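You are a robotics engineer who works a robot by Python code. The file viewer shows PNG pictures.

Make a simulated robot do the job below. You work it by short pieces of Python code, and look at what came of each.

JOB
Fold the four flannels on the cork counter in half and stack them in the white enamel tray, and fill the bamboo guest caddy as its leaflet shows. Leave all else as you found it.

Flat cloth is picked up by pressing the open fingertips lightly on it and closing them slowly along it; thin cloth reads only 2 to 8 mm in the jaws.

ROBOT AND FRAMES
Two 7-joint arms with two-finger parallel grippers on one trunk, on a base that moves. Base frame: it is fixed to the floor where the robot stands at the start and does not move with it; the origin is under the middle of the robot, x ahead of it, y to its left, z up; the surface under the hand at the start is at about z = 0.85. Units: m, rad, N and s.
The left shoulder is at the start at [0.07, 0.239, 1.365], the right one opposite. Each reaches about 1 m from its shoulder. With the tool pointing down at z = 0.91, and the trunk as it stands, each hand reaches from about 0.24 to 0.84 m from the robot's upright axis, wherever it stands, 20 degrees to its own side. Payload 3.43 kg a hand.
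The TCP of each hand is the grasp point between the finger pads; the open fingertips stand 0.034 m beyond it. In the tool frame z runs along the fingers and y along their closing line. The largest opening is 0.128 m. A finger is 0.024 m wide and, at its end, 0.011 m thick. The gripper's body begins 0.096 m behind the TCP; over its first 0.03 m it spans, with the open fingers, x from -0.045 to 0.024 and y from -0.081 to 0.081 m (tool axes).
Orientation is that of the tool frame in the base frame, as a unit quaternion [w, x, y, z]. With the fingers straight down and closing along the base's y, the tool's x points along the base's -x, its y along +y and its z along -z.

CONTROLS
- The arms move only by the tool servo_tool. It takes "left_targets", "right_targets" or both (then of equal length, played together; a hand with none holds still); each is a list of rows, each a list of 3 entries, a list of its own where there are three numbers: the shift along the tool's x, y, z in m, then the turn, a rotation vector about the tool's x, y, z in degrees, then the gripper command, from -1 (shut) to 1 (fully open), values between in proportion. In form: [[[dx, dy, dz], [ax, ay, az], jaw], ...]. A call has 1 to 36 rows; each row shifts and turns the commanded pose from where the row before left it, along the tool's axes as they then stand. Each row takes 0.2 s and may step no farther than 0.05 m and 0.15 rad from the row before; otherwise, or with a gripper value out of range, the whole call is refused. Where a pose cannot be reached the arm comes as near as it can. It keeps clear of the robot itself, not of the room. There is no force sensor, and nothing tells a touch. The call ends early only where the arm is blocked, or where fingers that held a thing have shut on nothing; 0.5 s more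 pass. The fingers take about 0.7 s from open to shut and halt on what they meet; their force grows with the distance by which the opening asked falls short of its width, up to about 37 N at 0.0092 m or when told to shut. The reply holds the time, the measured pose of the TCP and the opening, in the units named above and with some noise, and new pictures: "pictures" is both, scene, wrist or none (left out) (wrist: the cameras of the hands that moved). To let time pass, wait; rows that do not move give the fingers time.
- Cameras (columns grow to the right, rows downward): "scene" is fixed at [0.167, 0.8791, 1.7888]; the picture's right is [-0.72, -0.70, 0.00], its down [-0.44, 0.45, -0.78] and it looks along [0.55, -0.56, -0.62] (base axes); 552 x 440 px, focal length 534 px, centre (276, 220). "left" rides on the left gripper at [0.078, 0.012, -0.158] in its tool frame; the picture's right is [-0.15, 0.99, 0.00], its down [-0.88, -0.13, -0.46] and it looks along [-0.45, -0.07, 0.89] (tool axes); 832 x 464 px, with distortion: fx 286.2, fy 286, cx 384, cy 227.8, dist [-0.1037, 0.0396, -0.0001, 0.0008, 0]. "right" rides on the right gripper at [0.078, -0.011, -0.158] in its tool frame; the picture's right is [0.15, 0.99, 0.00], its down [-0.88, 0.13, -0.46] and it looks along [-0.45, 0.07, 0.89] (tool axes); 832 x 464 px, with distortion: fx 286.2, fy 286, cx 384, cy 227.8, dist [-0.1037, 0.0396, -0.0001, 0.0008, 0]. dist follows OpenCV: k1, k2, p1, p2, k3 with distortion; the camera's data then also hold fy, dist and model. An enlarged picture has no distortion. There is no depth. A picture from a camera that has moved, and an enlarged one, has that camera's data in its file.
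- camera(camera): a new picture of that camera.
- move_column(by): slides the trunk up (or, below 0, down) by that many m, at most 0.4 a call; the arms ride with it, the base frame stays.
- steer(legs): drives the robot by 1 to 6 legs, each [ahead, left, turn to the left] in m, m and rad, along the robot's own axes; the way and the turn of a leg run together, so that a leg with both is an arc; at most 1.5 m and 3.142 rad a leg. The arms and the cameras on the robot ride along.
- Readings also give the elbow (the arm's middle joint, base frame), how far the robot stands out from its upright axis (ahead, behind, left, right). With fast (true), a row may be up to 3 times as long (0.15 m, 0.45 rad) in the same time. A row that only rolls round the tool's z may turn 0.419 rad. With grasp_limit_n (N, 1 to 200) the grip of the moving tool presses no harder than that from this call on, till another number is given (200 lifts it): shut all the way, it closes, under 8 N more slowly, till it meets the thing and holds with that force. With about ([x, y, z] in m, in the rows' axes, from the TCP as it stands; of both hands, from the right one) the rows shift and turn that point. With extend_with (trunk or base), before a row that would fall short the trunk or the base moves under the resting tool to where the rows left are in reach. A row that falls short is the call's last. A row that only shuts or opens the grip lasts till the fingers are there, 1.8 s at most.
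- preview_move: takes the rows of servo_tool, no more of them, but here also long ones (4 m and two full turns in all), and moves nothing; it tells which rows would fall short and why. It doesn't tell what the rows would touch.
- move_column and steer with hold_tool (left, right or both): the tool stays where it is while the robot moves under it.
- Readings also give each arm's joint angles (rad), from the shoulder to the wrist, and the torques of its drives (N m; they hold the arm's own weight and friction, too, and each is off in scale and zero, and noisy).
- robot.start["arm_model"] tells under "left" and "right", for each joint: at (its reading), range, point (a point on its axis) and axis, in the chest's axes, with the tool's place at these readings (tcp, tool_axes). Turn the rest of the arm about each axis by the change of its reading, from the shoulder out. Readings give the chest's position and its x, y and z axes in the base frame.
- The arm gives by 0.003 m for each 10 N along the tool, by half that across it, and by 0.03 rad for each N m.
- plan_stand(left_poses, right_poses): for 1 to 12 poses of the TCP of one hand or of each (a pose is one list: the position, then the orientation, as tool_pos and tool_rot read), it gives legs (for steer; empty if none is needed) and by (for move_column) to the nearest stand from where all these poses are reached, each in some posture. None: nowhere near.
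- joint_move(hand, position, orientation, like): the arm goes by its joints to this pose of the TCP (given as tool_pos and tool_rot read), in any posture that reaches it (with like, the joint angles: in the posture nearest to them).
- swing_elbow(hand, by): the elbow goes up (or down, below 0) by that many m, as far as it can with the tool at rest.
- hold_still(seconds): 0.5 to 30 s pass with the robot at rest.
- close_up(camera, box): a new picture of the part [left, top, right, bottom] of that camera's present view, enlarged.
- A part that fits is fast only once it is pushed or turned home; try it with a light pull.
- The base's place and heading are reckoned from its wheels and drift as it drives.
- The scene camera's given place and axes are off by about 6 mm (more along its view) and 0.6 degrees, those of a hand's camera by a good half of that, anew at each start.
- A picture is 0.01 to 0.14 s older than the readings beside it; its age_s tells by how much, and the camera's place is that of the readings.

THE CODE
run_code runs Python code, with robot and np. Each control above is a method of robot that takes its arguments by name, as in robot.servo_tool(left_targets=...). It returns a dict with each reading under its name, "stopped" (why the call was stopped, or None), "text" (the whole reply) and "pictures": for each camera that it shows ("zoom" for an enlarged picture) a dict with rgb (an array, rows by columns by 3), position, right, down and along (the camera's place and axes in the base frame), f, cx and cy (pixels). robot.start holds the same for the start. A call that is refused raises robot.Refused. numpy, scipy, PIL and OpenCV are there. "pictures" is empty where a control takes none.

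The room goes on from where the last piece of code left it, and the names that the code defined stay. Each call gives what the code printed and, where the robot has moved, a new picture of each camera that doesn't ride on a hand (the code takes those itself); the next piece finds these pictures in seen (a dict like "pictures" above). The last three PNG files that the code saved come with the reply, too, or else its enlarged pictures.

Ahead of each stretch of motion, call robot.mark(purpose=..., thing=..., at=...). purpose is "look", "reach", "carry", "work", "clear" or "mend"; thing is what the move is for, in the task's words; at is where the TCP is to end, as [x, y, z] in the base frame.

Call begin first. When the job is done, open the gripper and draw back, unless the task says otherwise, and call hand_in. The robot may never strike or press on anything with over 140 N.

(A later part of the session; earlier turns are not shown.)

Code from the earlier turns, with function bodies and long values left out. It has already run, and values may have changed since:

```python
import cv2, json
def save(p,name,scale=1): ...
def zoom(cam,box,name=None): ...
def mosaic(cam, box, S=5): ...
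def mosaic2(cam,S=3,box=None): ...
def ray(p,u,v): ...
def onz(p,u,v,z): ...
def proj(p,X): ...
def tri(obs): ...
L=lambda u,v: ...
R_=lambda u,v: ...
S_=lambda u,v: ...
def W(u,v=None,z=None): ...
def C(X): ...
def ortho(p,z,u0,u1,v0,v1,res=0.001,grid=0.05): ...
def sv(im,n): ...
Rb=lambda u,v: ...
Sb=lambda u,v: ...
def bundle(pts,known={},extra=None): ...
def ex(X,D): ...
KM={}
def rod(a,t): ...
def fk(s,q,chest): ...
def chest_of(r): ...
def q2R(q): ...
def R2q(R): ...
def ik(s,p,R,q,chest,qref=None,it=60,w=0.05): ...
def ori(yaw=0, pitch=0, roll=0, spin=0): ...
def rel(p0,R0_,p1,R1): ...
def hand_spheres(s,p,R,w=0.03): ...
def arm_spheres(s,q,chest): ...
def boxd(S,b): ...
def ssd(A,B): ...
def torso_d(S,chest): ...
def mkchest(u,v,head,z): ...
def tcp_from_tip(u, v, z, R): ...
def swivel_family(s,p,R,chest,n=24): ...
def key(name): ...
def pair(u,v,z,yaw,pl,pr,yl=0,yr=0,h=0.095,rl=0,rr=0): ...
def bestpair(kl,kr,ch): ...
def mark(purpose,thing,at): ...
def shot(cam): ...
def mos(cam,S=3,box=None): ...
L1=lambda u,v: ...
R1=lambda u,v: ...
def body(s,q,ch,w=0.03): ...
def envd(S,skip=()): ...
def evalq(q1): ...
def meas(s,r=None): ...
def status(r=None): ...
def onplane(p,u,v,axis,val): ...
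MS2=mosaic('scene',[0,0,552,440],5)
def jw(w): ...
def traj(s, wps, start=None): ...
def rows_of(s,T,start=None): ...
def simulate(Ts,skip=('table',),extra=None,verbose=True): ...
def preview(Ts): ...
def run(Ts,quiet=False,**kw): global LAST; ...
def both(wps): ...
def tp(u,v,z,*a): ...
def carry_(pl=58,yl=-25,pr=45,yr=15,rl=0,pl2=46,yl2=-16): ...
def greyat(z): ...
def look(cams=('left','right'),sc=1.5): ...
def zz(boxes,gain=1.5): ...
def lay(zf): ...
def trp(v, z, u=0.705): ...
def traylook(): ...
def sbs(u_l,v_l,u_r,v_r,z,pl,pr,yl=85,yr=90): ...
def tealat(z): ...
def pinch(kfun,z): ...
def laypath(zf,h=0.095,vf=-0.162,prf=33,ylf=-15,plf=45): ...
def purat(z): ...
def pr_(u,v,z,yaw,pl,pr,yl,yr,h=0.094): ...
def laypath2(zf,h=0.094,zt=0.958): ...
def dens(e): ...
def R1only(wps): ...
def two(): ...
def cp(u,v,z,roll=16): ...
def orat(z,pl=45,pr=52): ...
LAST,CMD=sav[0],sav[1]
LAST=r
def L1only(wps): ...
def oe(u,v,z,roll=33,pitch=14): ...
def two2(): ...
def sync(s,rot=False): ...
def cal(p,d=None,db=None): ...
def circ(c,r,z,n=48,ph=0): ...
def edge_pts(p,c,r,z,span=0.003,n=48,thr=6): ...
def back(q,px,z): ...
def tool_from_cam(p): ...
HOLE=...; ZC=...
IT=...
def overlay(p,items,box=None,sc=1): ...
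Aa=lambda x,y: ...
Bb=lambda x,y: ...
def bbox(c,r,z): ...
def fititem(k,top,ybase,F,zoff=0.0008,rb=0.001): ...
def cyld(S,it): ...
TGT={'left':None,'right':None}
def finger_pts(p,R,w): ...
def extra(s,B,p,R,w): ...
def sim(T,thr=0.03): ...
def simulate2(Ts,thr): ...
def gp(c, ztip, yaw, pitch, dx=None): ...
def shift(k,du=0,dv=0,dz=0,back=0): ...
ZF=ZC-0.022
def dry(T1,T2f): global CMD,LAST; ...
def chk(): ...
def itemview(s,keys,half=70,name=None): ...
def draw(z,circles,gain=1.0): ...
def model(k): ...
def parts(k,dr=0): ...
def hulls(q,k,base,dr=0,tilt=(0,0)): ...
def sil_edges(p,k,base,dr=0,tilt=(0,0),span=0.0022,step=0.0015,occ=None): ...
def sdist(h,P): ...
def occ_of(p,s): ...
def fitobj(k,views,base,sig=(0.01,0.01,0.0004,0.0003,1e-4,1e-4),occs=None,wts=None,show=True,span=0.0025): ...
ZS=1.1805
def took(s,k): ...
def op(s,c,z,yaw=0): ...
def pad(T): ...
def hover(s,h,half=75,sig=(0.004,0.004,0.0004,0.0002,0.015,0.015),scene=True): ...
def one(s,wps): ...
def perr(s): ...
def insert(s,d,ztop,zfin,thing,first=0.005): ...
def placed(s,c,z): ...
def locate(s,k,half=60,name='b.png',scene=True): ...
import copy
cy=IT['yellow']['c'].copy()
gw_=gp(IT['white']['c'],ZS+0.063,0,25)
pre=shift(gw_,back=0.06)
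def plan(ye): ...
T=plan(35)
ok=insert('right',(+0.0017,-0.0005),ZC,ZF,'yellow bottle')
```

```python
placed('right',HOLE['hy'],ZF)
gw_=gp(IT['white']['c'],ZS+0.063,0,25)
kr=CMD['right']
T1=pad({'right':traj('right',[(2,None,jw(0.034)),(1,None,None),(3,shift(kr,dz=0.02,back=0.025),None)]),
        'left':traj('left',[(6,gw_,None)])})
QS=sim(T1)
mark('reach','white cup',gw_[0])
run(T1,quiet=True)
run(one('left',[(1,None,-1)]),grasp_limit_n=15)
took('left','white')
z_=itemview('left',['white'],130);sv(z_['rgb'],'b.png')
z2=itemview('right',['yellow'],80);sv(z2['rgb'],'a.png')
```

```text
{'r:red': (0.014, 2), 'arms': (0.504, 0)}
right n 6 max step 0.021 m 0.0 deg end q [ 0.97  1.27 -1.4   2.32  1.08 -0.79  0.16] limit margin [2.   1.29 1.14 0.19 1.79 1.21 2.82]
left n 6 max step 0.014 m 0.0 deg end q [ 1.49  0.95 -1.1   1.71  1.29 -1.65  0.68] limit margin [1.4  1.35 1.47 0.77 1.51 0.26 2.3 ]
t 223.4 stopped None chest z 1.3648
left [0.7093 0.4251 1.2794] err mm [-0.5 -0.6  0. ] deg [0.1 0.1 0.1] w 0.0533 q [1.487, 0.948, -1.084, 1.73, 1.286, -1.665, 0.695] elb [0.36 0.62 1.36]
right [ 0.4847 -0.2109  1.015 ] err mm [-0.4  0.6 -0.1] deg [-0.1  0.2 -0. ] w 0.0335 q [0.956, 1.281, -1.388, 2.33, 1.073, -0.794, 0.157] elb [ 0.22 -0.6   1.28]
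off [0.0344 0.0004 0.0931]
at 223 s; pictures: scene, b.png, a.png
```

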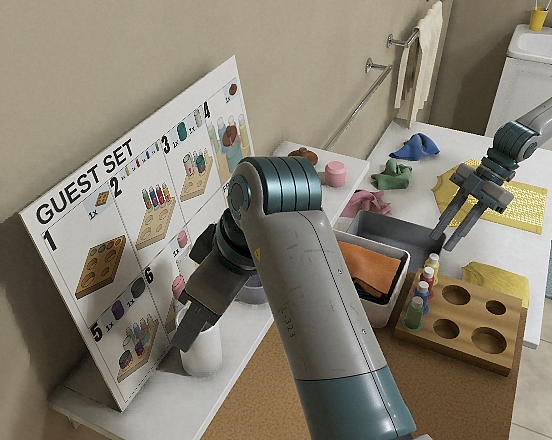

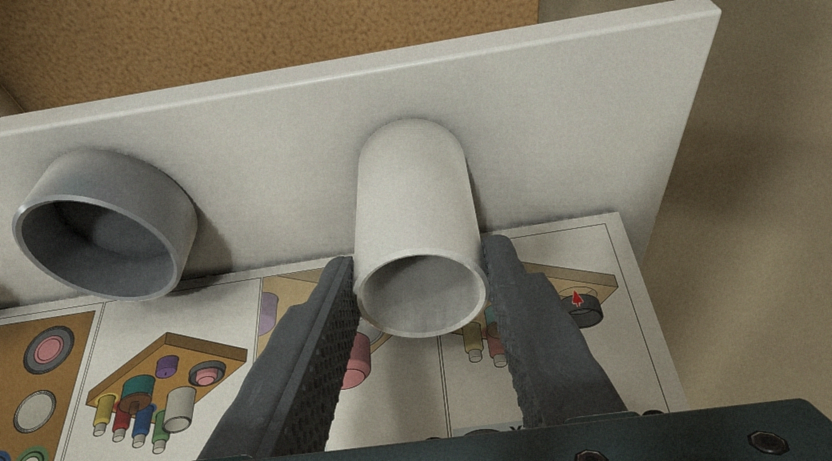

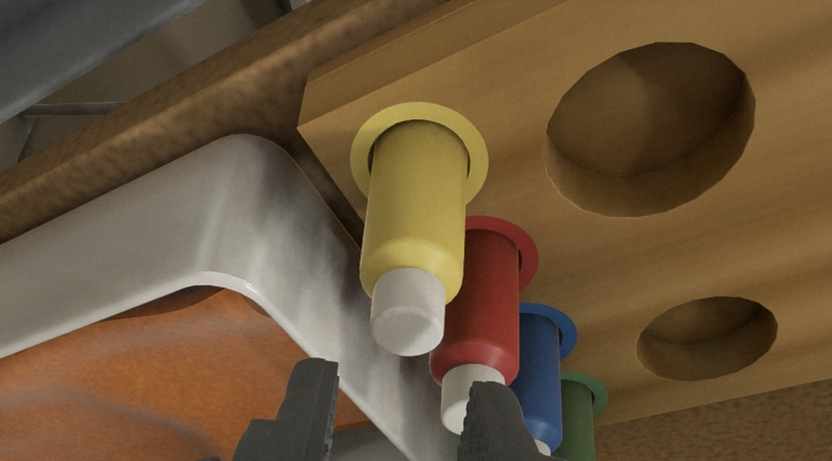

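```python
def ikscan(s,c,ztip,yaws,pitches,q0):
    ch=chest_of(LAST);lim=KM[s]['lim']
    for p_ in pitches:
        out=[]
        for y_ in yaws:
            p,R=gp(c,ztip,y_,p_);q,e=ik(s,p,R,np.array(q0),ch,it=150)
            B=np.r_[hand_spheres(s,p,R,0.07),arm_spheres(s,q,ch)]
            out.append('y%d: e%.3f m%.2f(j%d) t%.3f'%(y_,e,np.minimum(q-lim[:,0],lim[:,1]-q).min(),np.minimum(q-lim[:,0],lim[:,1]-q).argmin()+1,torso_d(B[:-2],ch).min()))
        print(' p%d'%p_,' | '.join(out))
qr=LAST['right_joint angles'];ql=[1.087, 0.279, -1.574, 2.093, 0.731, -1.44, 1.0]
print('R teal hole');ikscan('right',HOLE['hteal'],0.90,(10,25,40),(10,15,20,25),qr)
print('R lid on cup');ikscan('right',HOLE['hteal'],0.945,(10,25,40,55),(10,15,20,25),qr)
print('R teal shelf');ikscan('right',IT['teal']['c'],ZS+0.09,(0,10,25,40),(10,15,20,25),[1.663, 0.246, -1.363, 1.354, 1.187, -1.368, 0.768])
print('R candle hole');ikscan('right',HOLE['hcandle'],0.90,(10,25,40,60),(0,10,20),qr)
print('R soap in dish');ikscan('right',HOLE['hdish'],0.91,(10,25,40,60),(0,10,20),qr)
print('L white hole');ikscan('left',HOLE['hwhite'],0.93,(-10,-25,-40,-55),(25,),ql)
print('L dish hole');ikscan('left',HOLE['hdish'],0.90,(-10,-25,-40,-55,-70),(0,10,15,20),ql)
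print('L dish shelf');ikscan('left',IT['dish']['c'],ZS+0.07,(0,-15,-30),(10,15,20),LAST['left_joint angles'])
```

```text
R teal hole
 p10 y10: e0.000 m0.15(j4) t0.142 | y25: e0.000 m0.15(j4) t0.163 | y40: e0.000 m0.17(j4) t0.171
 p15 y10: e0.000 m0.10(j4) t0.131 | y25: e0.000 m0.11(j4) t0.148 | y40: e0.000 m0.13(j4) t0.162
 p20 y10: e0.000 m0.05(j4) t0.119 | y25: e0.000 m0.07(j4) t0.135 | y40: e0.000 m0.10(j4) t0.155
 p25 y10: e0.001 m0.02(j4) t0.103 | y25: e0.000 m0.04(j4) t0.124 | y40: e0.000 m0.08(j4) t0.150
R lid on cup
 p10 y10: e0.000 m0.08(j4) t0.142 | y25: e0.000 m0.08(j4) t0.163 | y40: e0.000 m0.10(j4) t0.171 | y55: e0.000 m0.12(j4) t0.170
 p15 y10: e0.000 m0.02(j4) t0.131 | y25: e0.000 m0.03(j4) t0.148 | y40: e0.000 m0.06(j4) t0.162 | y55: e0.000 m0.09(j4) t0.165
 p20 y10: e0.023 m0.02(j4) t0.121 | y25: e0.016 m0.02(j4) t0.143 | y40: e0.000 m0.02(j4) t0.155 | y55: e0.000 m0.07(j4) t0.162
 p25 y10: e0.045 m0.02(j4) t0.113 | y25: e0.036 m0.02(j4) t0.141 | y40: e0.013 m0.02(j4) t0.150 | y55: e0.000 m0.06(j4) t0.159
R teal shelf
 p10 y0: e0.000 m0.24(j6) t0.087 | y10: e0.000 m0.27(j6) t0.089 | y25: e0.000 m0.30(j6) t0.091 | y40: e0.000 m0.32(j6) t0.092
 p15 y0: e0.000 m0.27(j6) t0.092 | y10: e0.000 m0.31(j6) t0.095 | y25: e0.000 m0.36(j6) t0.099 | y40: e0.000 m0.39(j6) t0.101
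 p20 y0: e0.000 m0.30(j6) t0.096 | y10: e0.000 m0.35(j6) t0.101 | y25: e0.000 m0.42(j6) t0.106 | y40: e0.000 m0.46(j6) t0.109
 p25 y0: e0.000 m0.33(j6) t0.100 | y10: e0.000 m0.39(j6) t0.105 | y25: e0.000 m0.47(j6) t0.112 | y40: e0.000 m0.53(j6) t0.116
R candle hole
 p0 y10: e0.000 m0.04(j4) t0.097 | y25: e0.000 m0.04(j4) t0.114 | y40: e0.000 m0.04(j4) t0.103 | y60: e0.000 m0.04(j4) t0.092
 p10 y10: e0.041 m0.02(j4) t0.082 | y25: e0.039 m0.02(j4) t0.093 | y40: e0.034 m0.02(j4) t0.087 | y60: e0.022 m0.02(j4) t0.087
 p20 y10: e0.082 m0.02(j4) t0.076 | y25: e0.079 m0.02(j4) t0.073 | y40: e0.066 m0.02(j4) t0.075 | y60: e0.036 m0.02(j4) t0.088
R soap in dish
 p0 y10: e0.000 m0.10(j4) t0.060 | y25: e0.000 m0.10(j4) t0.069 | y40: e0.000 m0.10(j4) t0.084 | y60: e0.000 m0.10(j4) t0.088
 p10 y10: e0.011 m0.02(j4) t0.026 | y25: e0.014 m0.02(j4) t0.040 | y40: e0.013 m0.02(j4) t0.066 | y60: e0.007 m0.02(j4) t0.075
 p20 y10: e0.047 m0.02(j4) t-0.004 | y25: e0.056 m0.02(j4) t0.022 | y40: e0.056 m0.02(j4) t0.057 | y60: e0.041 m0.02(j4) t0.062
L white hole
 p25 y-10: e0.000 m0.07(j6) t0.047 | y-25: e0.000 m0.23(j6) t0.062 | y-40: e0.000 m0.32(j4) t0.076 | y-55: e0.000 m0.32(j4) t0.088
L dish hole
 p0 y-10: e0.000 m0.12(j6) t0.036 | y-25: e0.000 m0.18(j6) t0.041 | y-40: e0.000 m0.25(j6) t0.045 | y-55: e0.000 m0.31(j6) t0.048 | y-70: e0.000 m0.38(j6) t0.051
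 p10 y-10: e0.000 m0.06(j6) t0.027 | y-25: e0.000 m0.15(j6) t0.038 | y-40: e0.000 m0.26(j6) t0.049 | y-55: e0.000 m0.36(j6) t0.056 | y-70: e0.000 m0.39(j4) t0.062
 p15 y-10: e0.000 m0.03(j6) t0.011 | y-25: e0.000 m0.14(j6) t0.024 | y-40: e0.000 m0.26(j6) t0.045 | y-55: e0.000 m0.32(j4) t0.059 | y-70: e0.000 m0.33(j4) t0.067
 p20 y-10: e0.000 m0.02(j6) t-0.004 | y-25: e0.000 m0.12(j6) t0.010 | y-40: e0.000 m0.26(j6) t0.033 | y-55: e0.000 m0.27(j4) t0.050 | y-70: e0.000 m0.28(j4) t0.066
L dish shelf
 p10 y0: e0.000 m0.12(j6) t0.147 | y-15: e0.000 m0.16(j6) t0.149 | y-30: e0.000 m0.18(j6) t0.150
 p15 y0: e0.000 m0.16(j6) t0.151 | y-15: e0.000 m0.21(j6) t0.154 | y-30: e0.000 m0.25(j6) t0.156
 p20 y0: e0.000 m0.21(j6) t0.156 | y-15: e0.000 m0.28(j6) t0.160 | y-30: e0.000 m0.32(j6) t0.162
at 223 s; pictures: none, as the robot has not moved
```

```python
print('L candle hole');ikscan('left',HOLE['hcandle'],0.90,(-25,-40,-55,-70,-85),(5,10,15,20,25),ql)
print('L candle shelf');ikscan('left',IT['candle']['c'],ZS+0.08,(0,-15,-30),(10,15,20),LAST['left_joint angles'])
print('R soap shelf');ikscan('right',IT['soap']['c'],ZS+0.08,(0,15,30),(0,5,10),[1.663, 0.246, -1.363, 1.354, 1.187, -1.368, 0.768])
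cw=IT['white']['c'].copy();TGT['right']='teal'
gt=gp(IT['teal']['c'],ZS+0.037,20,15);pre=shift(gt,back=0.055)
ye=-32
TL=traj('left',[(2,op('left',cw+[-0.002,0],1.203,0),None),(3,op('left',(0.625,0.385),1.205,-3),None),(10,op('left',(0.46,0.05),1.02,ye*0.85),None),
    (4,op('left',HOLE['hwhite']+[0,0.006],0.925,ye),None),(3,op('left',HOLE['hwhite'],ZC+0.006,ye),None)])
TR=traj('right',[(6,tp(.575,-.15,1.17,38,26),jw(0.05)),(5,tp(.66,-.04,1.295,24,18),jw(0.083)),(4,pre,None)])
T=pad({'left':TL,'right':TR});QS=sim(T)
```

```text
L candle hole
 p5 y-25: e0.000 m0.19(j2) t0.007 | y-40: e0.000 m0.20(j2) t0.014 | y-55: e0.000 m0.20(j2) t0.020 | y-70: e0.000 m0.20(j2) t0.026 | y-85: e0.000 m0.20(j2) t0.030
 p10 y-25: e0.000 m0.19(j6) t0.007 | y-40: e0.000 m0.22(j2) t0.015 | y-55: e0.000 m0.24(j2) t0.023 | y-70: e0.000 m0.25(j2) t0.030 | y-85: e0.000 m0.25(j2) t0.035
 p15 y-25: e0.000 m0.18(j6) t0.006 | y-40: e0.000 m0.24(j2) t0.016 | y-55: e0.000 m0.27(j2) t0.026 | y-70: e0.000 m0.29(j2) t0.034 | y-85: e0.000 m0.30(j2) t0.040
 p20 y-25: e0.000 m0.16(j6) t0.004 | y-40: e0.000 m0.26(j2) t0.017 | y-55: e0.000 m0.30(j2) t0.028 | y-70: e0.000 m0.34(j2) t0.038 | y-85: e0.000 m0.36(j2) t0.046
 p25 y-25: e0.000 m0.15(j6) t-0.002 | y-40: e0.000 m0.28(j2) t0.017 | y-55: e0.000 m0.34(j2) t0.031 | y-70: e0.000 m0.38(j2) t0.042 | y-85: e0.000 m0.41(j2) t0.052
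L candle shelf
 p10 y0: e0.000 m0.11(j6) t0.118 | y-15: e0.000 m0.14(j6) t0.120 | y-30: e0.000 m0.17(j6) t0.122
 p15 y0: e0.000 m0.14(j6) t0.122 | y-15: e0.000 m0.19(j6) t0.125 | y-30: e0.000 m0.24(j6) t0.128
 p20 y0: e0.000 m0.17(j6) t0.125 | y-15: e0.000 m0.24(j6) t0.130 | y-30: e0.000 m0.30(j6) t0.134
R soap shelf
 p0 y0: e0.000 m0.13(j6) t0.114 | y15: e0.000 m0.15(j6) t0.114 | y30: e0.000 m0.16(j6) t0.114
 p5 y0: e0.000 m0.18(j6) t0.119 | y15: e0.000 m0.20(j6) t0.120 | y30: e0.000 m0.23(j6) t0.121
 p10 y0: e0.000 m0.22(j6) t0.124 | y15: e0.000 m0.26(j6) t0.126 | y30: e0.000 m0.29(j6) t0.128
{'l:green': (0.026, 21), 'l:obj-green': (0.025, 17), 'l:obj-shelf': (0.009, 0), 'l:obj-leafL': (0.017, 0), 'arms': (0.173, 17)}
left n 22 max step 0.047 m 2.9 deg end q [ 1.09  0.14 -1.67  2.21  0.65 -1.68  1.44] limit margin [1.45 0.54 0.9  0.03 1.44 0.2  1.53]
right n 22 max step 0.047 m 4.1 deg end q [ 1.7   0.21 -1.31  1.33  1.44 -1.7   0.76] limit margin [1.26 0.61 1.19 0.15 1.33 0.27 2.15]
at 223 s; pictures: none, as the robot has not moved
```

```python
TL=traj('left',[(2,op('left',cw+[-0.002,0],1.203,0),None),(3,op('left',(0.625,0.385),1.205,-3),None),(10,op('left',(0.485,0.08),1.0,ye*0.85),None),
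    (4,op('left',HOLE['hwhite']+[0.002,0.012],0.92,ye),None),(3,op('left',HOLE['hwhite'],ZC+0.006,ye),None)])
T=pad({'left':TL,'right':TR});QS=sim(T)
mark('carry','white cup',T['left'][-1][0])
run(T)
x=hover('left','hwhite',120)
xl=locate('right','teal',100)
```

```text
{'l:green': (0.026, 21), 'l:obj-green': (0.02, 17), 'l:obj-shelf': (0.009, 0), 'l:obj-leafL': (0.017, 0), 'arms': (0.182, 18)}
left n 22 max step 0.047 m 2.9 deg end q [ 1.05  0.14 -1.63  2.21  0.63 -1.71  1.4 ] limit margin [1.45 0.54 0.93 0.08 1.45 0.24 1.59]
right n 22 max step 0.047 m 4.1 deg end q [ 1.7   0.21 -1.31  1.33  1.44 -1.7   0.76] limit margin [1.26 0.61 1.19 0.15 1.33 0.27 2.15]
t 228.4 stopped None chest z 1.3646
left [ 0.4211 -0.0525  0.9854] err mm [-0.6 -0.6 -0.1] deg [0.3 0.1 0. ] w 0.0533 q [1.047, 0.129, -1.635, 2.217, 0.628, -1.73, 1.412] elb [0.46 0.31 1.15]
right [0.7287 0.0465 1.3067] err mm [0.3 0.6 0.1] deg [ 0.2  0.  -0. ] w 0.0824 q [1.714, 0.22, -1.316, 1.356, 1.457, -1.691, 0.78] elb [ 0.51 -0.26  1.43]
white fit [ 0.4272 -0.0559  0.8865] dr -0.0000 tilt deg [0.3 0.2] n [150] med mm 0.09
hole offsets mm [('hy', 5, array([-0.2, -0.2])), ('hr', 5, array([-0.1,  0.7])), ('hg', 22, array([-1. ,  0.8])), ('hteal', 30, array([-0.9,  1.2])), ('hwhite', 15, array([-0.9,  1.1])), ('hcandle', 47, array([-0.7,  1.2])), ('hdish', 21, array([-0.8,  0.8]))]
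object minus hole mm [-1.7 -0.2] nominal [-0.7 -0.1]
teal fit [0.7428 0.052  1.1805] dr 0.0001 tilt deg [-0.  0.] n [169] med mm 0.11
moved mm [-0.1669  0.8174]
at 228 s; pictures: scene, a.png, b.png
```

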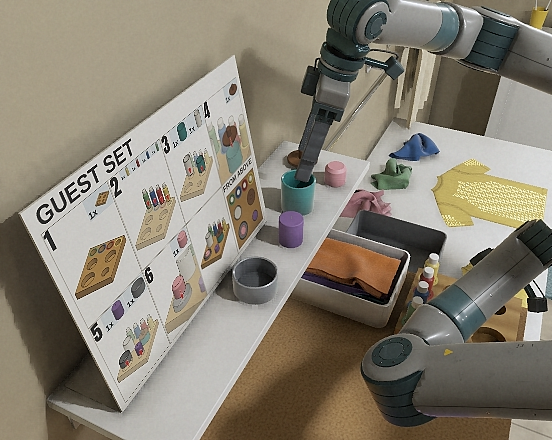

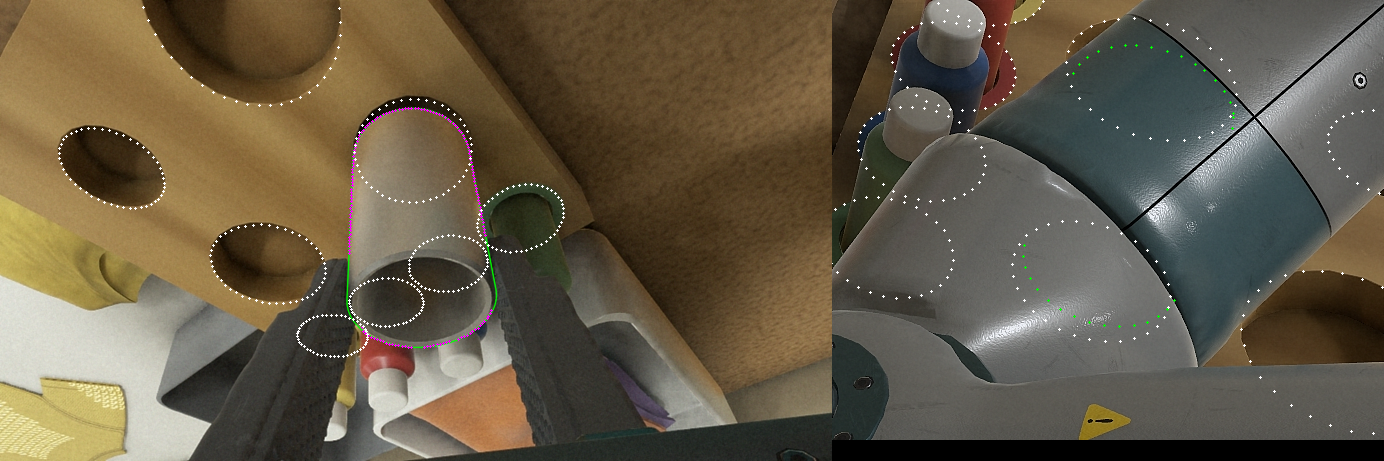

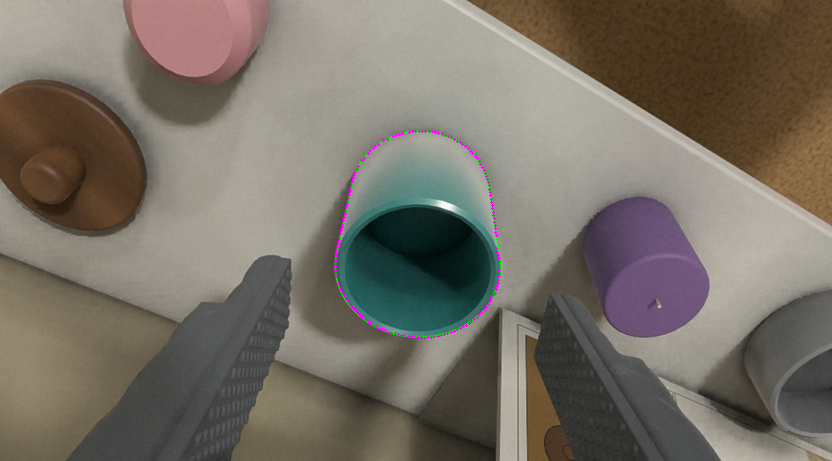

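```python
ok=insert('left',(+0.0008,+0.0013),ZC,ZF,'white cup');print(ok);status()
```

```text
err before [-0.5808 -0.5839 -0.0533] in mouth [-0.5346 -0.5824  0.1467]
err at floor [-0.0283 -0.6427  0.1467] 0.0533
True
t 230.9 stopped None chest z 1.3648
left [ 0.4225 -0.0513  0.9576] err mm [-0.  -0.6  0.1] deg [0.3 0.1 0. ] w 0.0533 q [1.021, 0.145, -1.682, 2.178, 0.578, -1.674, 1.403] elb [0.45 0.32 1.14]
right [0.7287 0.0466 1.3067] err mm [0.3 0.7 0.1] deg [ 0.2  0.  -0. ] w 0.0824 q [1.712, 0.22, -1.316, 1.358, 1.457, -1.691, 0.78] elb [ 0.51 -0.26  1.43]
at 231 s; pictures: scene
```

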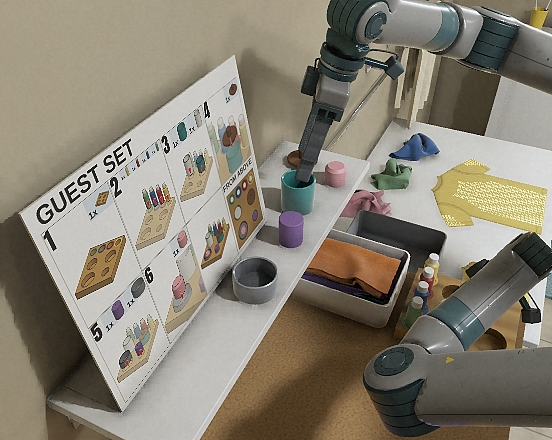

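```python
placed('left',HOLE['hwhite'],ZF)
gt=gp(IT['teal']['c'],ZS+0.037,20,15)
kl=CMD['left']
T1=pad({'left':traj('left',[(2,None,jw(0.068)),(1,None,None),(3,shift(kl,dz=0.02,back=0.028),None)]),
        'right':traj('right',[(6,gt,None)])})
QS=sim(T1)
mark('reach','teal cup',gt[0])
run(T1,quiet=True)
run(one('right',[(1,None,-1)]),grasp_limit_n=15)
took('right','teal')
z_=itemview('right',['teal'],130);sv(z_['rgb'],'b.png')
z2=itemview('left',['white'],110);sv(z2['rgb'],'a.png')
ct=IT['teal']['c'].copy();TGT['left']='candle'
gc=gp(IT['candle']['c'],ZS+0.030,-15,18);pre=shift(gc,back=0.05)
ye=5
TR=traj('right',[(2,op('right',ct+[-0.002,0],1.203,0),None),(4,op('right',(0.62,0.005),1.205,0),None),(8,op('right',(0.50,-0.155),1.0,ye),None),
    (3,op('right',HOLE['hteal']+[0.004,0.0],0.955,ye),None),(3,op('right',HOLE['hteal'],ZC+0.006,ye),None)])
TL=traj('left',[(5,tp(.45,.12,1.02,-30,25),None),(7,tp(.585,.225,1.23,-20,21),jw(0.06)),(3,tp(.665,.175,1.275,-16,19),None),(3,pre,None)])
T=pad({'left':TL,'right':TR});QS=sim(T)
```

```text
{'l:green': (0.017, 1), 'r:candle': (0.021, 5), 'arms': (0.176, 5)}
left n 6 max step 0.023 m 0.0 deg end q [ 1.07  0.14 -1.62  2.27  0.66 -1.76  1.44] limit margin [1.9  0.54 0.89 0.24 2.2  0.25 1.57]
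right n 6 max step 0.013 m 0.0 deg end q [ 1.64  0.2  -1.36  1.33  1.4  -1.62  0.76] limit margin [1.26 0.6  1.21 1.18 1.41 0.32 2.23]
t 234.2 stopped None chest z 1.3643
left [ 0.4128 -0.0452  1.0032] err mm [ 0.3 -0.7  0.4] deg [0.3 0.1 0. ] w 0.0684 q [1.07, 0.127, -1.621, 2.269, 0.665, -1.772, 1.445] elb [0.46 0.31 1.16]
right [0.7421 0.0526 1.2531] err mm [ 0.4  1.  -0.3] deg [-0.1  0.2  0. ] w 0.0605 q [1.639, 0.208, -1.344, 1.342, 1.395, -1.635, 0.768] elb [ 0.51 -0.25  1.4 ]
off [ 0.0181 -0.0007  0.0703]
{'l:white': (0.023, 0), 'r:yellow': (0.019, 19), 'r:obj-red': (0.023, 15), 'r:obj-yellow': (0.022, 15), 'r:obj-shelf': (0.01, 0), 'arms': (0.171, 8), 'left IK': (-0.037, 5), 'right IK': (-0.018, 16)}
left n 20 max step 0.047 m 1.9 deg end q [ 1.66  0.49 -1.28  1.67  1.43 -1.7   0.89] limit margin [1.29 0.58 0.95 0.02 1.37 0.25 1.57]
right n 20 max step 0.044 m 0.9 deg end q [ 1.01  0.94 -1.57  2.45  0.78 -1.42  1.1 ] limit margin [1.3  0.59 1.   0.02 1.36 0.27 1.88]
at 234 s; pictures: scene, b.png, a.png
```

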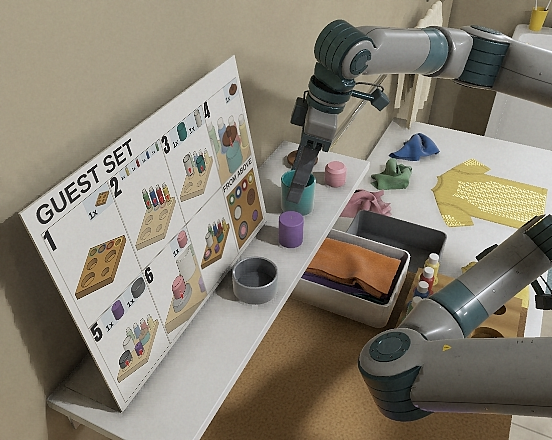

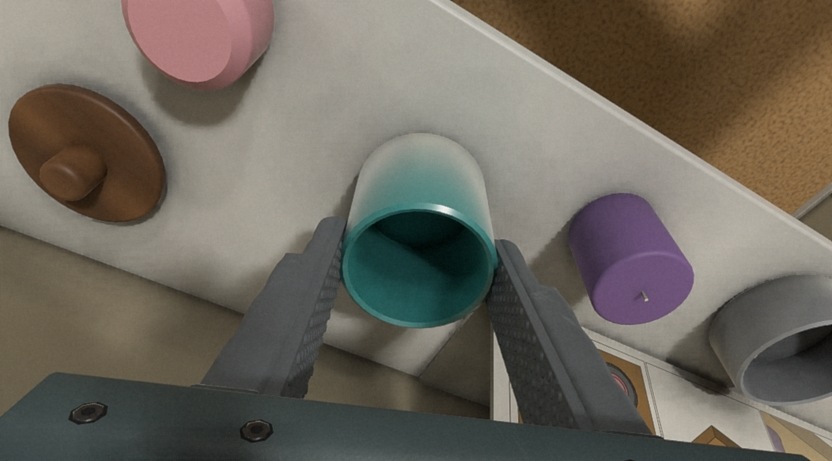

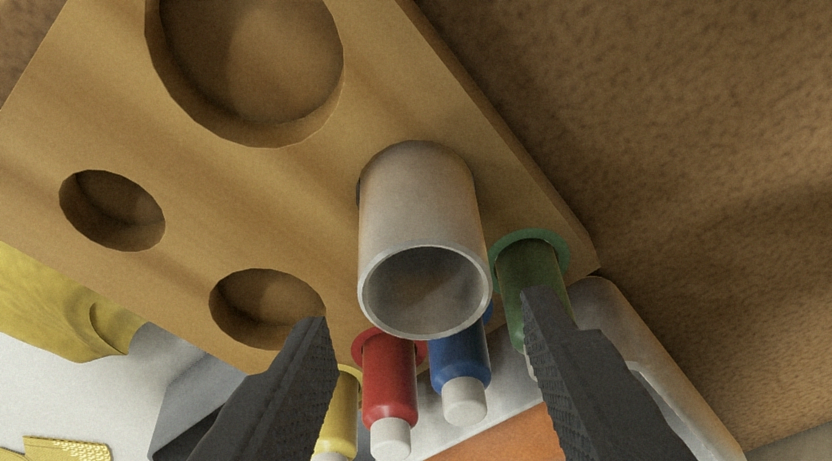

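```python
print([k for k in LAST if 'chest' in k])
def with_col(dz,fn):
    global LAST,CMD
    sav=(LAST,dict(CMD));LAST=dict(LAST)
    k=[k for k in LAST if 'chest' in k][0]
    v=copy.deepcopy(LAST[k]);print(k,v)
    return
with_col(0,None)
```

```text
['chest position', 'chest axes']
chest position [0.0107, 0.0501, 1.3643]
at 234 s; pictures: none, as the robot has not moved
```

```python
def with_col(dz,fn):
    global LAST,CMD
    sav=(LAST,dict(CMD));LAST=dict(LAST);LAST['chest position']=list(np.array(LAST['chest position'])+[0,0,dz])
    CMD={s:shift(CMD[s],dz=dz) for s in CMD}
    try: fn()
    finally: LAST,CMD=sav
def f():
    qr=[1.01,0.94,-1.57,2.3,0.78,-1.42,1.1];qs=[1.663, 0.246, -1.363, 1.354, 1.187, -1.368, 0.768]
    print('R teal over');ikscan('right',HOLE['hteal'],1.0,(10,25,40),(15,),qr)
    print('R candle hole');ikscan('right',HOLE['hcandle'],0.90,(10,25,40,60),(0,5,10),qr)
    print('R candle over');ikscan('right',HOLE['hcandle'],0.95,(10,25,40,60),(0,5,10),qr)
    print('R candle shelf');ikscan('right',IT['candle']['c'],ZS+0.08,(10,25,40),(0,5,10),qs)
    print('R soap');ikscan('right',HOLE['hdish'],0.95,(25,40,60),(0,5,10),qr)
    print('L soap');ikscan('left',HOLE['hdish'],0.95,(-25,-40,-60),(0,5,10),ql)
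    print('L soap shelf');ikscan('left',IT['soap']['c'],ZS+0.08,(-15,-25,-40),(0,5,10),[1.66,0.49,-1.28,1.67,1.43,-1.7,0.89])
    print('L dish shelf');ikscan('left',IT['dish']['c'],ZS+0.07,(0,-15,-30),(0,5,10),[1.66,0.49,-1.28,1.67,1.43,-1.7,0.89])
with_col(0.08,f)
```

```text
R teal over
 p15 y10: e0.000 m0.06(j4) t0.130 | y25: e0.000 m0.07(j4) t0.147 | y40: e0.000 m0.09(j4) t0.161
R candle hole
 p0 y10: e0.000 m0.20(j4) t0.097 | y25: e0.000 m0.20(j4) t0.114 | y40: e0.000 m0.20(j4) t0.103 | y60: e0.000 m0.19(j4) t0.091
 p5 y10: e0.000 m0.15(j4) t0.088 | y25: e0.000 m0.15(j4) t0.099 | y40: e0.000 m0.16(j4) t0.094 | y60: e0.000 m0.16(j4) t0.088
 p10 y10: e0.000 m0.11(j4) t0.078 | y25: e0.000 m0.12(j4) t0.087 | y40: e0.000 m0.13(j4) t0.087 | y60: e0.000 m0.14(j4) t0.087
R candle over
 p0 y10: e0.000 m0.10(j4) t0.096 | y25: e0.000 m0.09(j4) t0.114 | y40: e0.000 m0.09(j4) t0.103 | y60: e0.000 m0.09(j4) t0.091
 p5 y10: e0.000 m0.04(j4) t0.088 | y25: e0.000 m0.04(j4) t0.099 | y40: e0.000 m0.05(j4) t0.094 | y60: e0.000 m0.06(j4) t0.088
 p10 y10: e0.012 m0.02(j4) t0.081 | y25: e0.010 m0.02(j4) t0.090 | y40: e0.004 m0.02(j4) t0.086 | y60: e0.000 m0.03(j4) t0.087
R candle shelf
 p0 y10: e0.000 m0.27(j6) t0.059 | y25: e0.000 m0.28(j2) t0.059 | y40: e0.000 m0.28(j2) t0.059
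 p5 y10: e0.000 m0.31(j6) t0.066 | y25: e0.000 m0.34(j6) t0.068 | y40: e0.000 m0.35(j2) t0.068
 p10 y10: e0.000 m0.35(j6) t0.072 | y25: e0.000 m0.40(j6) t0.075 | y40: e0.000 m0.41(j2) t0.077
R soap
 p0 y25: e0.000 m0.17(j4) t0.068 | y40: e0.000 m0.17(j4) t0.083 | y60: e0.000 m0.17(j4) t0.087
 p5 y25: e0.000 m0.11(j4) t0.053 | y40: e0.000 m0.11(j4) t0.073 | y60: e0.000 m0.12(j4) t0.081
 p10 y25: e0.000 m0.06(j4) t0.040 | y40: e0.000 m0.07(j4) t0.065 | y60: e0.000 m0.08(j4) t0.074
L soap
 p0 y-25: e0.000 m0.23(j6) t0.039 | y-40: e0.000 m0.29(j6) t0.043 | y-60: e0.000 m0.37(j6) t0.047
 p5 y-25: e0.000 m0.22(j6) t0.040 | y-40: e0.000 m0.30(j6) t0.045 | y-60: e0.000 m0.40(j6) t0.052
 p10 y-25: e0.000 m0.21(j6) t0.038 | y-40: e0.000 m0.30(j6) t0.048 | y-60: e0.000 m0.43(j4) t0.056
L soap shelf
 p0 y-15: e0.000 m0.26(j6) t0.061 | y-25: e0.000 m0.26(j6) t0.060 | y-40: e0.000 m0.27(j6) t0.060
 p5 y-15: e0.000 m0.31(j6) t0.067 | y-25: e0.000 m0.32(j6) t0.068 | y-40: e0.000 m0.33(j6) t0.069
 p10 y-15: e0.000 m0.35(j6) t0.073 | y-25: e0.000 m0.37(j6) t0.075 | y-40: e0.000 m0.39(j6) t0.076
L dish shelf
 p0 y0: e0.000 m0.22(j6) t0.144 | y-15: e0.000 m0.23(j6) t0.144 | y-30: e0.000 m0.23(j6) t0.144
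 p5 y0: e0.000 m0.27(j6) t0.149 | y-15: e0.000 m0.29(j6) t0.150 | y-30: e0.000 m0.30(j6) t0.150
 p10 y0: e0.000 m0.32(j6) t0.154 | y-15: e0.000 m0.35(j6) t0.155 | y-30: e0.000 m0.37(j6) t0.156
at 234 s; pictures: none, as the robot has not moved
```

```python
TGT['left']='dish'
gd=gp(IT['dish']['c'],ZS+0.0255,-8,5,dx=0.0);pre=shift(gd,back=0.045)
ye=5
def mk():
    global T
    TR=traj('right',[(4,op('right',(0.625,-0.03),1.235,0),None),(7,op('right',(0.475,-0.155),1.005,ye),None),
        (3,op('right',HOLE['hteal']+[0.003,0.0],0.955,ye),None),(3,op('right',HOLE['hteal'],ZC+0.006,ye),None)])
    TL=traj('left',[(6,tp(.52,.15,1.14,-24,18),None),(5,tp(.635,.25,1.265,-12,8),jw(0.09)),(4,pre,None)])
    T=pad({'left':TL,'right':TR});sim(T)
with_col(0.09,mk)
```

```text
{'l:leafL': (0.028, 16), 'r:yellow': (0.019, 16), 'r:obj-red': (0.027, 14), 'r:obj-yellow': (0.026, 14), 'arms': (0.131, 4)}
left n 17 max step 0.052 m 3.7 deg end q [ 1.51  0.61 -1.28  1.48  1.44 -1.75  0.7 ] limit margin [1.46 0.57 0.96 0.14 1.38 0.24 1.57]
right n 17 max step 0.050 m 1.1 deg end q [ 0.89  0.91 -1.67  2.28  0.6  -1.27  1.09] limit margin [1.34 0.64 0.9  0.1  1.45 0.34 1.9 ]
at 234 s; pictures: none, as the robot has not moved
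```

```python
mark('carry','teal cup',op('right',HOLE['hteal'],ZC+0.006,ye)[0])
z0=LAST['chest position'][2]
LAST=robot.move_column(by=0.09);print(LAST['stopped'],LAST['chest position'][2]-z0)
old={s:CMD[s] for s in CMD}
for s in CMD: CMD[s]=shift(CMD[s],dz=0.09)
status()
```

```text
None 0.09019999999999984
t 236.0 stopped None chest z 1.4545
left [ 0.4131 -0.0451  1.0924] err mm [ 0.7 -0.6 -0.4] deg [0.3 0.1 0. ] w 0.0684 q [1.07, 0.127, -1.623, 2.271, 0.663, -1.77, 1.447] elb [0.46 0.31 1.25]
right [0.7421 0.0523 1.3425] err mm [ 0.4  0.7 -0.9] deg [-0.1  0.2 -0.1] w 0.0605 q [1.648, 0.211, -1.36, 1.347, 1.405, -1.625, 0.771] elb [ 0.51 -0.25  1.49]
at 236 s; pictures: scene
```

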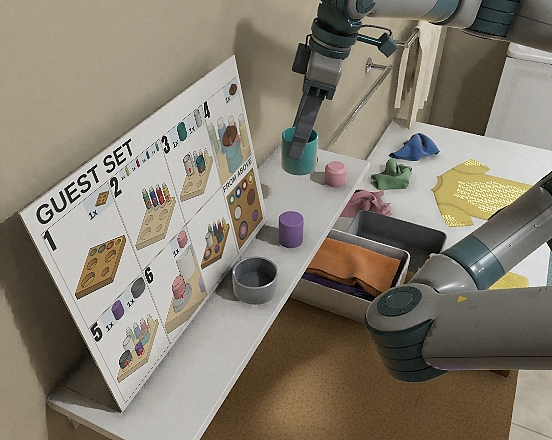

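```python
TR=traj('right',[(4,op('right',(0.63,-0.027),1.237,0),None),(8,op('right',(0.475,-0.155),1.005,ye),None),
    (3,op('right',HOLE['hteal']+[0.003,0.0],0.955,ye),None),(3,op('right',HOLE['hteal'],ZC+0.006,ye),None)])
TL=traj('left',[(6,tp(.51,.15,1.14,-24,18),None),(6,tp(.635,.25,1.265,-12,8),jw(0.09)),(4,pre,None)])
T=pad({'left':TL,'right':TR});QS=sim(T)
run(T)
x=hover('right','hteal',120)
xl=locate('left','dish',100)
```

```text
{'l:leafL': (0.028, 17), 'r:yellow': (0.019, 17), 'r:obj-red': (0.027, 15), 'r:obj-yellow': (0.026, 15), 'arms': (0.137, 4)}
left n 18 max step 0.052 m 3.0 deg end q [ 1.51  0.61 -1.28  1.49  1.44 -1.75  0.71] limit margin [1.46 0.57 0.96 0.12 1.38 0.24 1.57]
right n 18 max step 0.046 m 0.9 deg end q [ 0.91  0.9  -1.69  2.28  0.59 -1.26  1.1 ] limit margin [1.33 0.64 0.88 0.1  1.44 0.35 1.89]
Traceback (most recent call last):
  File "code116", line 5, in <module>
    run(T)
    ~~~^^^
  File "code22", line 58, in run
    r=robot.servo_tool(**args,**kw);LAST=r
Refused: row 4 steps farther than a row can; nothing moved
at 236 s; pictures: scene
```

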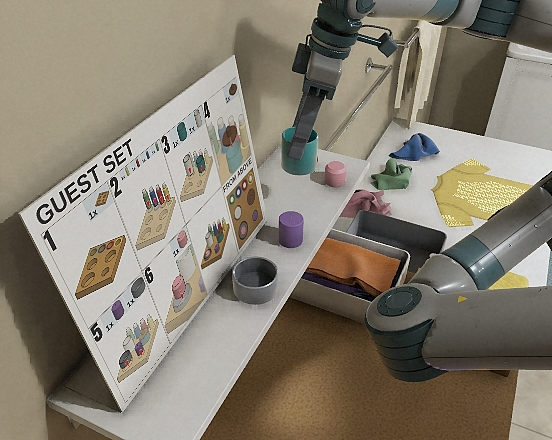

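```python
TL=traj('left',[(7,tp(.51,.15,1.14,-24,18),None),(6,tp(.635,.25,1.265,-12,8),jw(0.09)),(4,pre,None)])
T=pad({'left':TL,'right':TR});QS=sim(T)
def okstep(T): return all(max(np.linalg.norm(x[0]) for x in rows_of(s,T[s]))<0.0499 and max(np.linalg.norm(x[1]) for x in rows_of(s,T[s]))<8.55 for s in T)
assert okstep(T)
run(T)
x=hover('right','hteal',120)
xl=locate('left','dish',100)
```

```text
{'l:leafL': (0.028, 17), 'r:yellow': (0.019, 17), 'r:obj-red': (0.027, 15), 'r:obj-yellow': (0.026, 15), 'arms': (0.131, 4)}
left n 18 max step 0.044 m 3.0 deg end q [ 1.51  0.61 -1.28  1.49  1.44 -1.75  0.71] limit margin [1.46 0.56 0.95 0.12 1.38 0.24 1.57]
right n 18 max step 0.046 m 0.9 deg end q [ 0.91  0.9  -1.69  2.28  0.59 -1.26  1.1 ] limit margin [1.33 0.64 0.88 0.1  1.44 0.35 1.89]
t 240.9 stopped None chest z 1.4547
left [0.7192 0.2711 1.2859] err mm [-0.3 -0.8  0.2] deg [0.2 0.2 0.1] w 0.0904 q [1.504, 0.602, -1.267, 1.494, 1.433, -1.768, 0.719] elb [0.46 0.5  1.44]
right [ 0.4286 -0.164   0.9592] err mm [0.  0.9 0. ] deg [-0.  -0.1 -0.2] w 0.0605 q [0.901, 0.908, -1.686, 2.288, 0.585, -1.264, 1.105] elb [ 0.32 -0.51  1.27]
teal fit [ 0.4291 -0.1643  0.887 ] dr 0.0003 tilt deg [-0.7  0.8] n [137] med mm 0.23
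hole offsets mm [('hy', 15, array([ 0.3, -0.3])), ('hr', 6, array([-0.1,  1. ])), ('hb', 10, array([ 0.4, -0.2])), ('hg', 8, array([-0.7, -0.2])), ('hteal', 19, array([-0.1, -0.7])), ('hwhite', 14, array([-0.4, -1.4])), ('hcandle', 19, array([ 0.1, -0.6])), ('hdish', 33, array([ 0.1, -1.1]))]
object minus hole mm [-0.2  1.1] nominal [0.1 0.9]
dish fit [0.7148 0.273  1.1805] dr 0.0001 tilt deg [-0.  0.] n [152] med mm 0.08
moved mm [0.3532 0.3801]
at 241 s; pictures: scene, a.png, b.png
```

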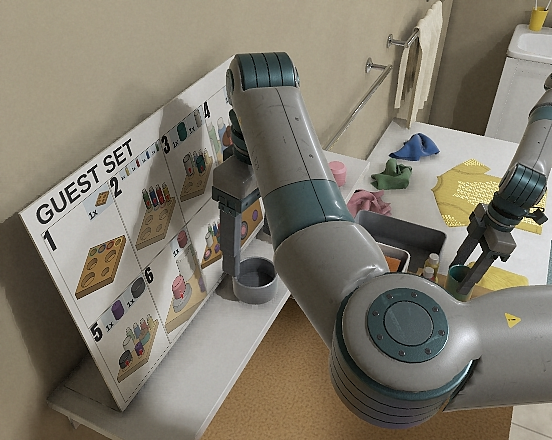

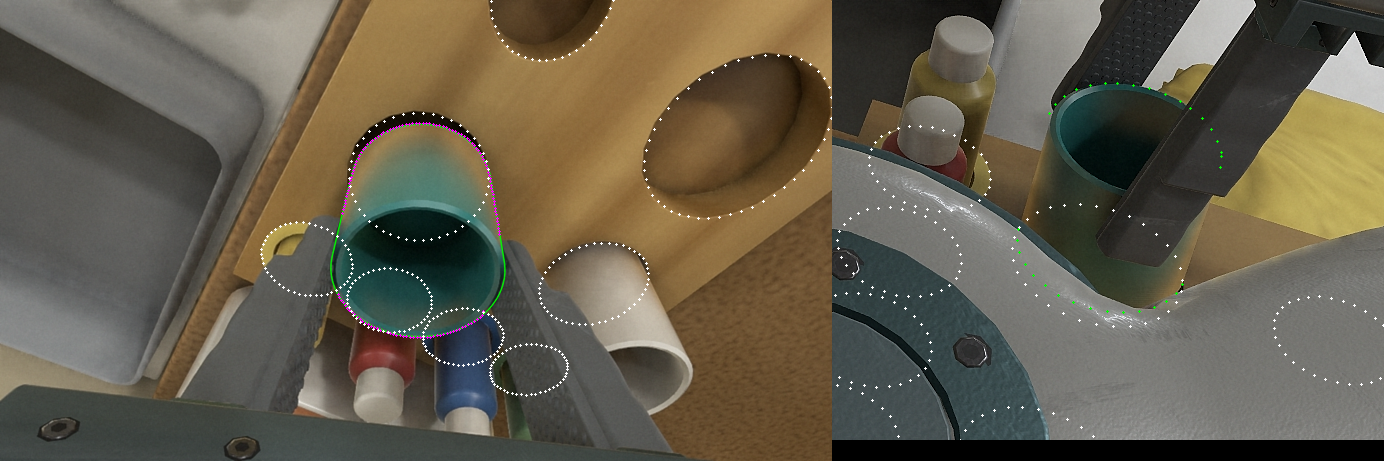

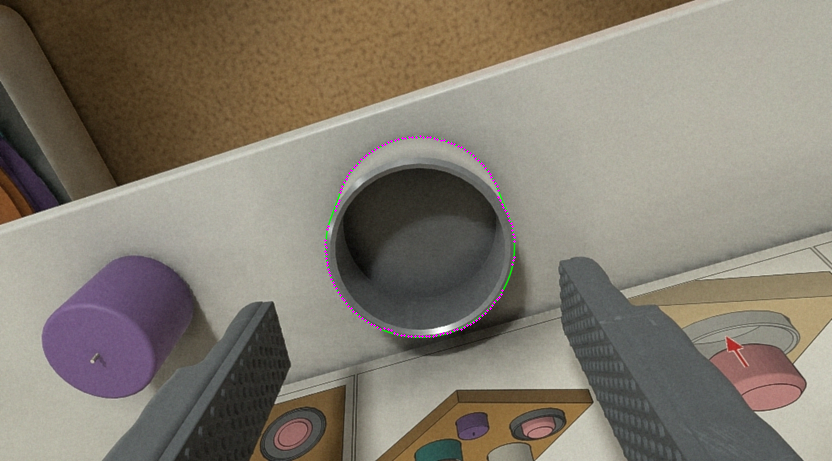

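```python
b=cal(shot('right'));c=proj(b,W(*HOLE['hteal'],ZC+0.02))[0]
z_=zoom('right',[c[0]-110,c[1]-55,c[0]+110,c[1]+68]);z_['cam']='right'
p,R=meas('right');bb=C(p+R@IT['teal']['off'])
x,ims=fitobj('teal',[z_],bb,sig=(0.004,0.004,0.0004,0.0002,0.004,0.004),occs=[occ_of(z_,'right')])
print((x[:2]-HOLE['hteal'])*1000)
sv(z_['rgb'],'a.png');sv(ims[0],'b.png')
```

```text
teal fit [ 0.4292 -0.1641  0.8867] dr 0.0001 tilt deg [-0.  0.] n [106] med mm 0.07
[-0.1226  1.2567]
at 241 s; pictures: a.png, b.png
```

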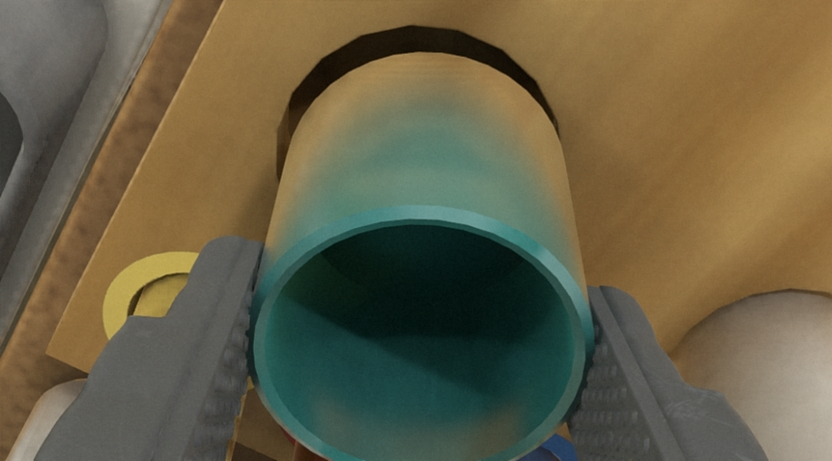

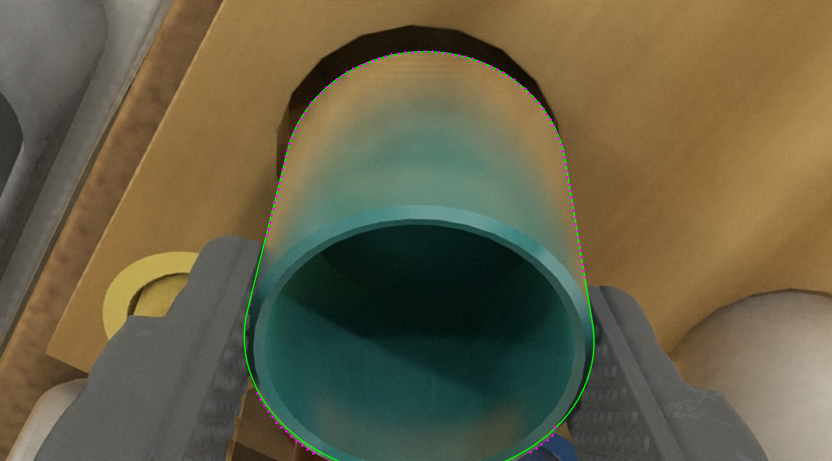

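```python
ok=insert('right',(+0.0001,-0.0017),ZC,ZF,'teal cup');print(ok);status()
```

```text
err before [0.033  0.9135 0.0467] in mouth [0.3224 0.9081 0.1467]
err at floor [-0.087   0.6211  0.7467] 0.0605
True
t 243.5 stopped None chest z 1.4547
left [0.7192 0.2711 1.2859] err mm [-0.3 -0.8  0.2] deg [0.2 0.2 0.1] w 0.0904 q [1.504, 0.602, -1.267, 1.494, 1.433, -1.768, 0.719] elb [0.46 0.5  1.44]
right [ 0.4285 -0.166   0.9319] err mm [-0.1  0.6  0.7] deg [-0.  -0.1 -0.2] w 0.0605 q [0.857, 0.897, -1.695, 2.229, 0.541, -1.216, 1.094] elb [ 0.31 -0.51  1.26]
at 244 s; pictures: scene
```

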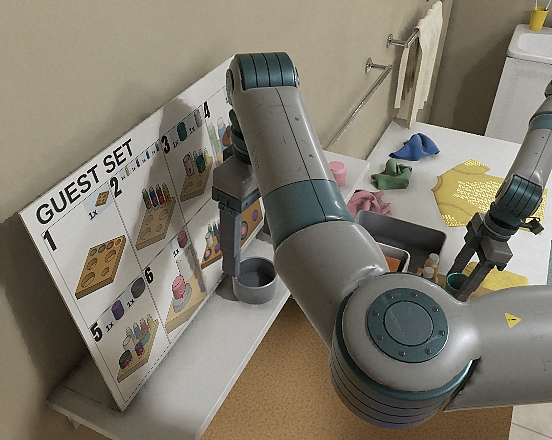

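```python
placed('right',HOLE['hteal'],ZF)
gl=gp(IT['lid']['c'],ZS+0.0175,15,12,dx=0.002);pre=shift(gl,back=0.04)
kr=CMD['right']
T0=one('right',[(2,None,jw(0.076)),(1,None,None),(3,shift(kr,dz=0.025,back=0.022),None)])
def f():
    global T
    TGT['right']='lid'
    T=one('right',[(2,tp(.455,-.165,1.005,25,14),None),(6,tp(.585,-.14,1.18,21,13),jw(0.05)),(4,tp(.695,-.112,1.265,17,12),jw(0.04)),(4,pre,None)]);sim(T)
    TGT['right']='teal'
dry(T0,f)
```

```text
{'r:caddy': (0.014, 0), 'r:yellow': (0.018, 1), 'r:white': (0.027, 2), 'arms': (0.467, 2)}
right n 6 max step 0.022 m 0.0 deg end q [ 0.92  0.93 -1.67  2.33  0.62 -1.29  1.1 ] limit margin [2.01 1.29 0.87 0.19 2.24 0.72 1.9 ]
{'r:yellow': (0.028, 0), 'arms': (0.217, 15)}
right n 16 max step 0.042 m 1.2 deg end q [ 1.56  0.4  -1.4   1.26  1.39 -1.55  0.59] limit margin [1.39 0.8  0.92 0.13 1.42 0.38 1.91]
at 244 s; pictures: none, as the robot has not moved
```

```python
mark('clear','teal cup',T0['right'][-1][0]);run(T0,quiet=True)
zt=itemview('right',['teal'],100);sv(zt['rgb'],'a.png')
TGT['right']='lid';assert okstep(T)
mark('reach','brown lid',gl[0]);run(T)
z_=itemview('right',['lid'],60);sv(z_['rgb'],'b.png');ZL=z_
```

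```text
t 249.6 stopped None chest z 1.4571
left [0.7195 0.2721 1.2856] err mm [ 0.1  0.3 -0.1] deg [0.2 0.2 0.1] w 0.0904 q [1.497, 0.604, -1.264, 1.501, 1.428, -1.77, 0.723] elb [0.46 0.5  1.44]
right [ 0.7895 -0.0885  1.2726] err mm [ 0.8  1.4 -0.3] deg [-0.2 -0.1  0.1] w 0.041 q [1.553, 0.412, -1.395, 1.292, 1.384, -1.555, 0.602] elb [ 0.5  -0.34  1.46]
at 250 s; pictures: scene, a.png, b.png
```

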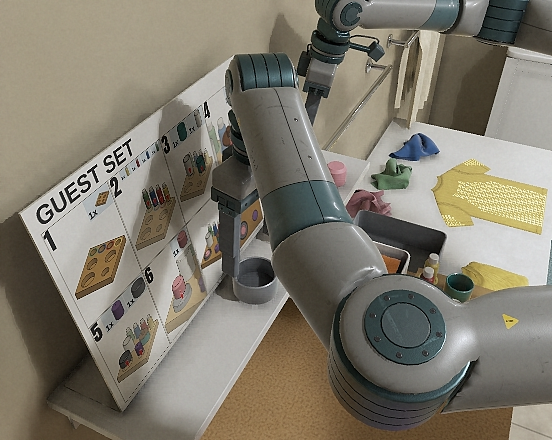

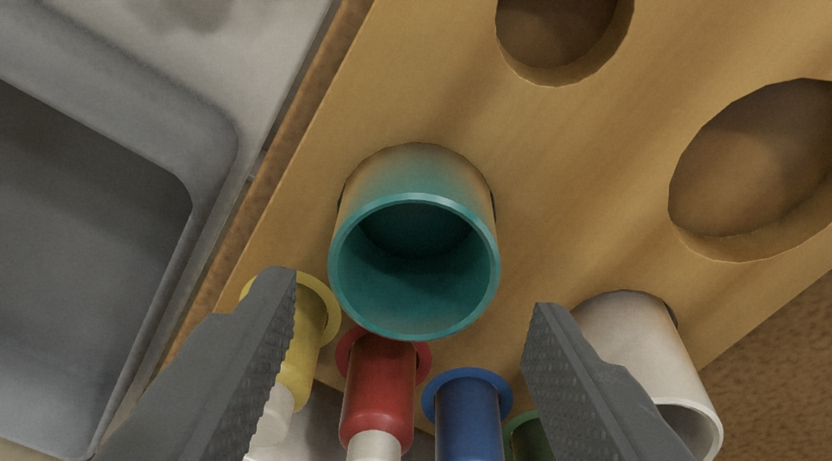

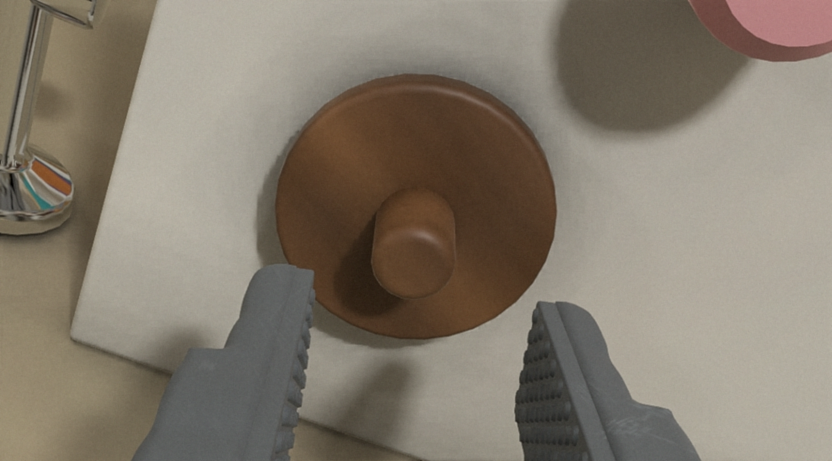

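```python
q=cal(MS2);c=proj(q,W(*IT['lid']['c'],ZS+0.015))[0];print(c,MS2['rgb'].shape)
crop=MS2['rgb'][int(c[1])-90:int(c[1])+90,int(c[0])-120:int(c[0])+120]
im=cv2.resize(crop,None,fx=4,fy=4,interpolation=cv2.INTER_CUBIC)
im2=im.copy()
for h in hulls(q,'lid',[*IT['lid']['c'],ZS]):
    hh=(h-[int(c[0])-120,int(c[1])-90]+0.5)*4-0.5
    cv2.polylines(im2,[np.round(hh).astype(np.int32)],True,(0,255,0),1)
sv(np.hstack([im,im2])[::1,:,:],'a.png')
im=ZL['rgb'].copy()
for h in hulls(cal(ZL),'lid',[*IT['lid']['c'],ZS]): cv2.polylines(im,[np.round(h).astype(np.int32)],True,(0,255,0),1)
sv(im,'b.png')
```

```text
[1513.4032  782.4754] (2200, 2760, 3)
at 250 s; pictures: a.png, b.png
```

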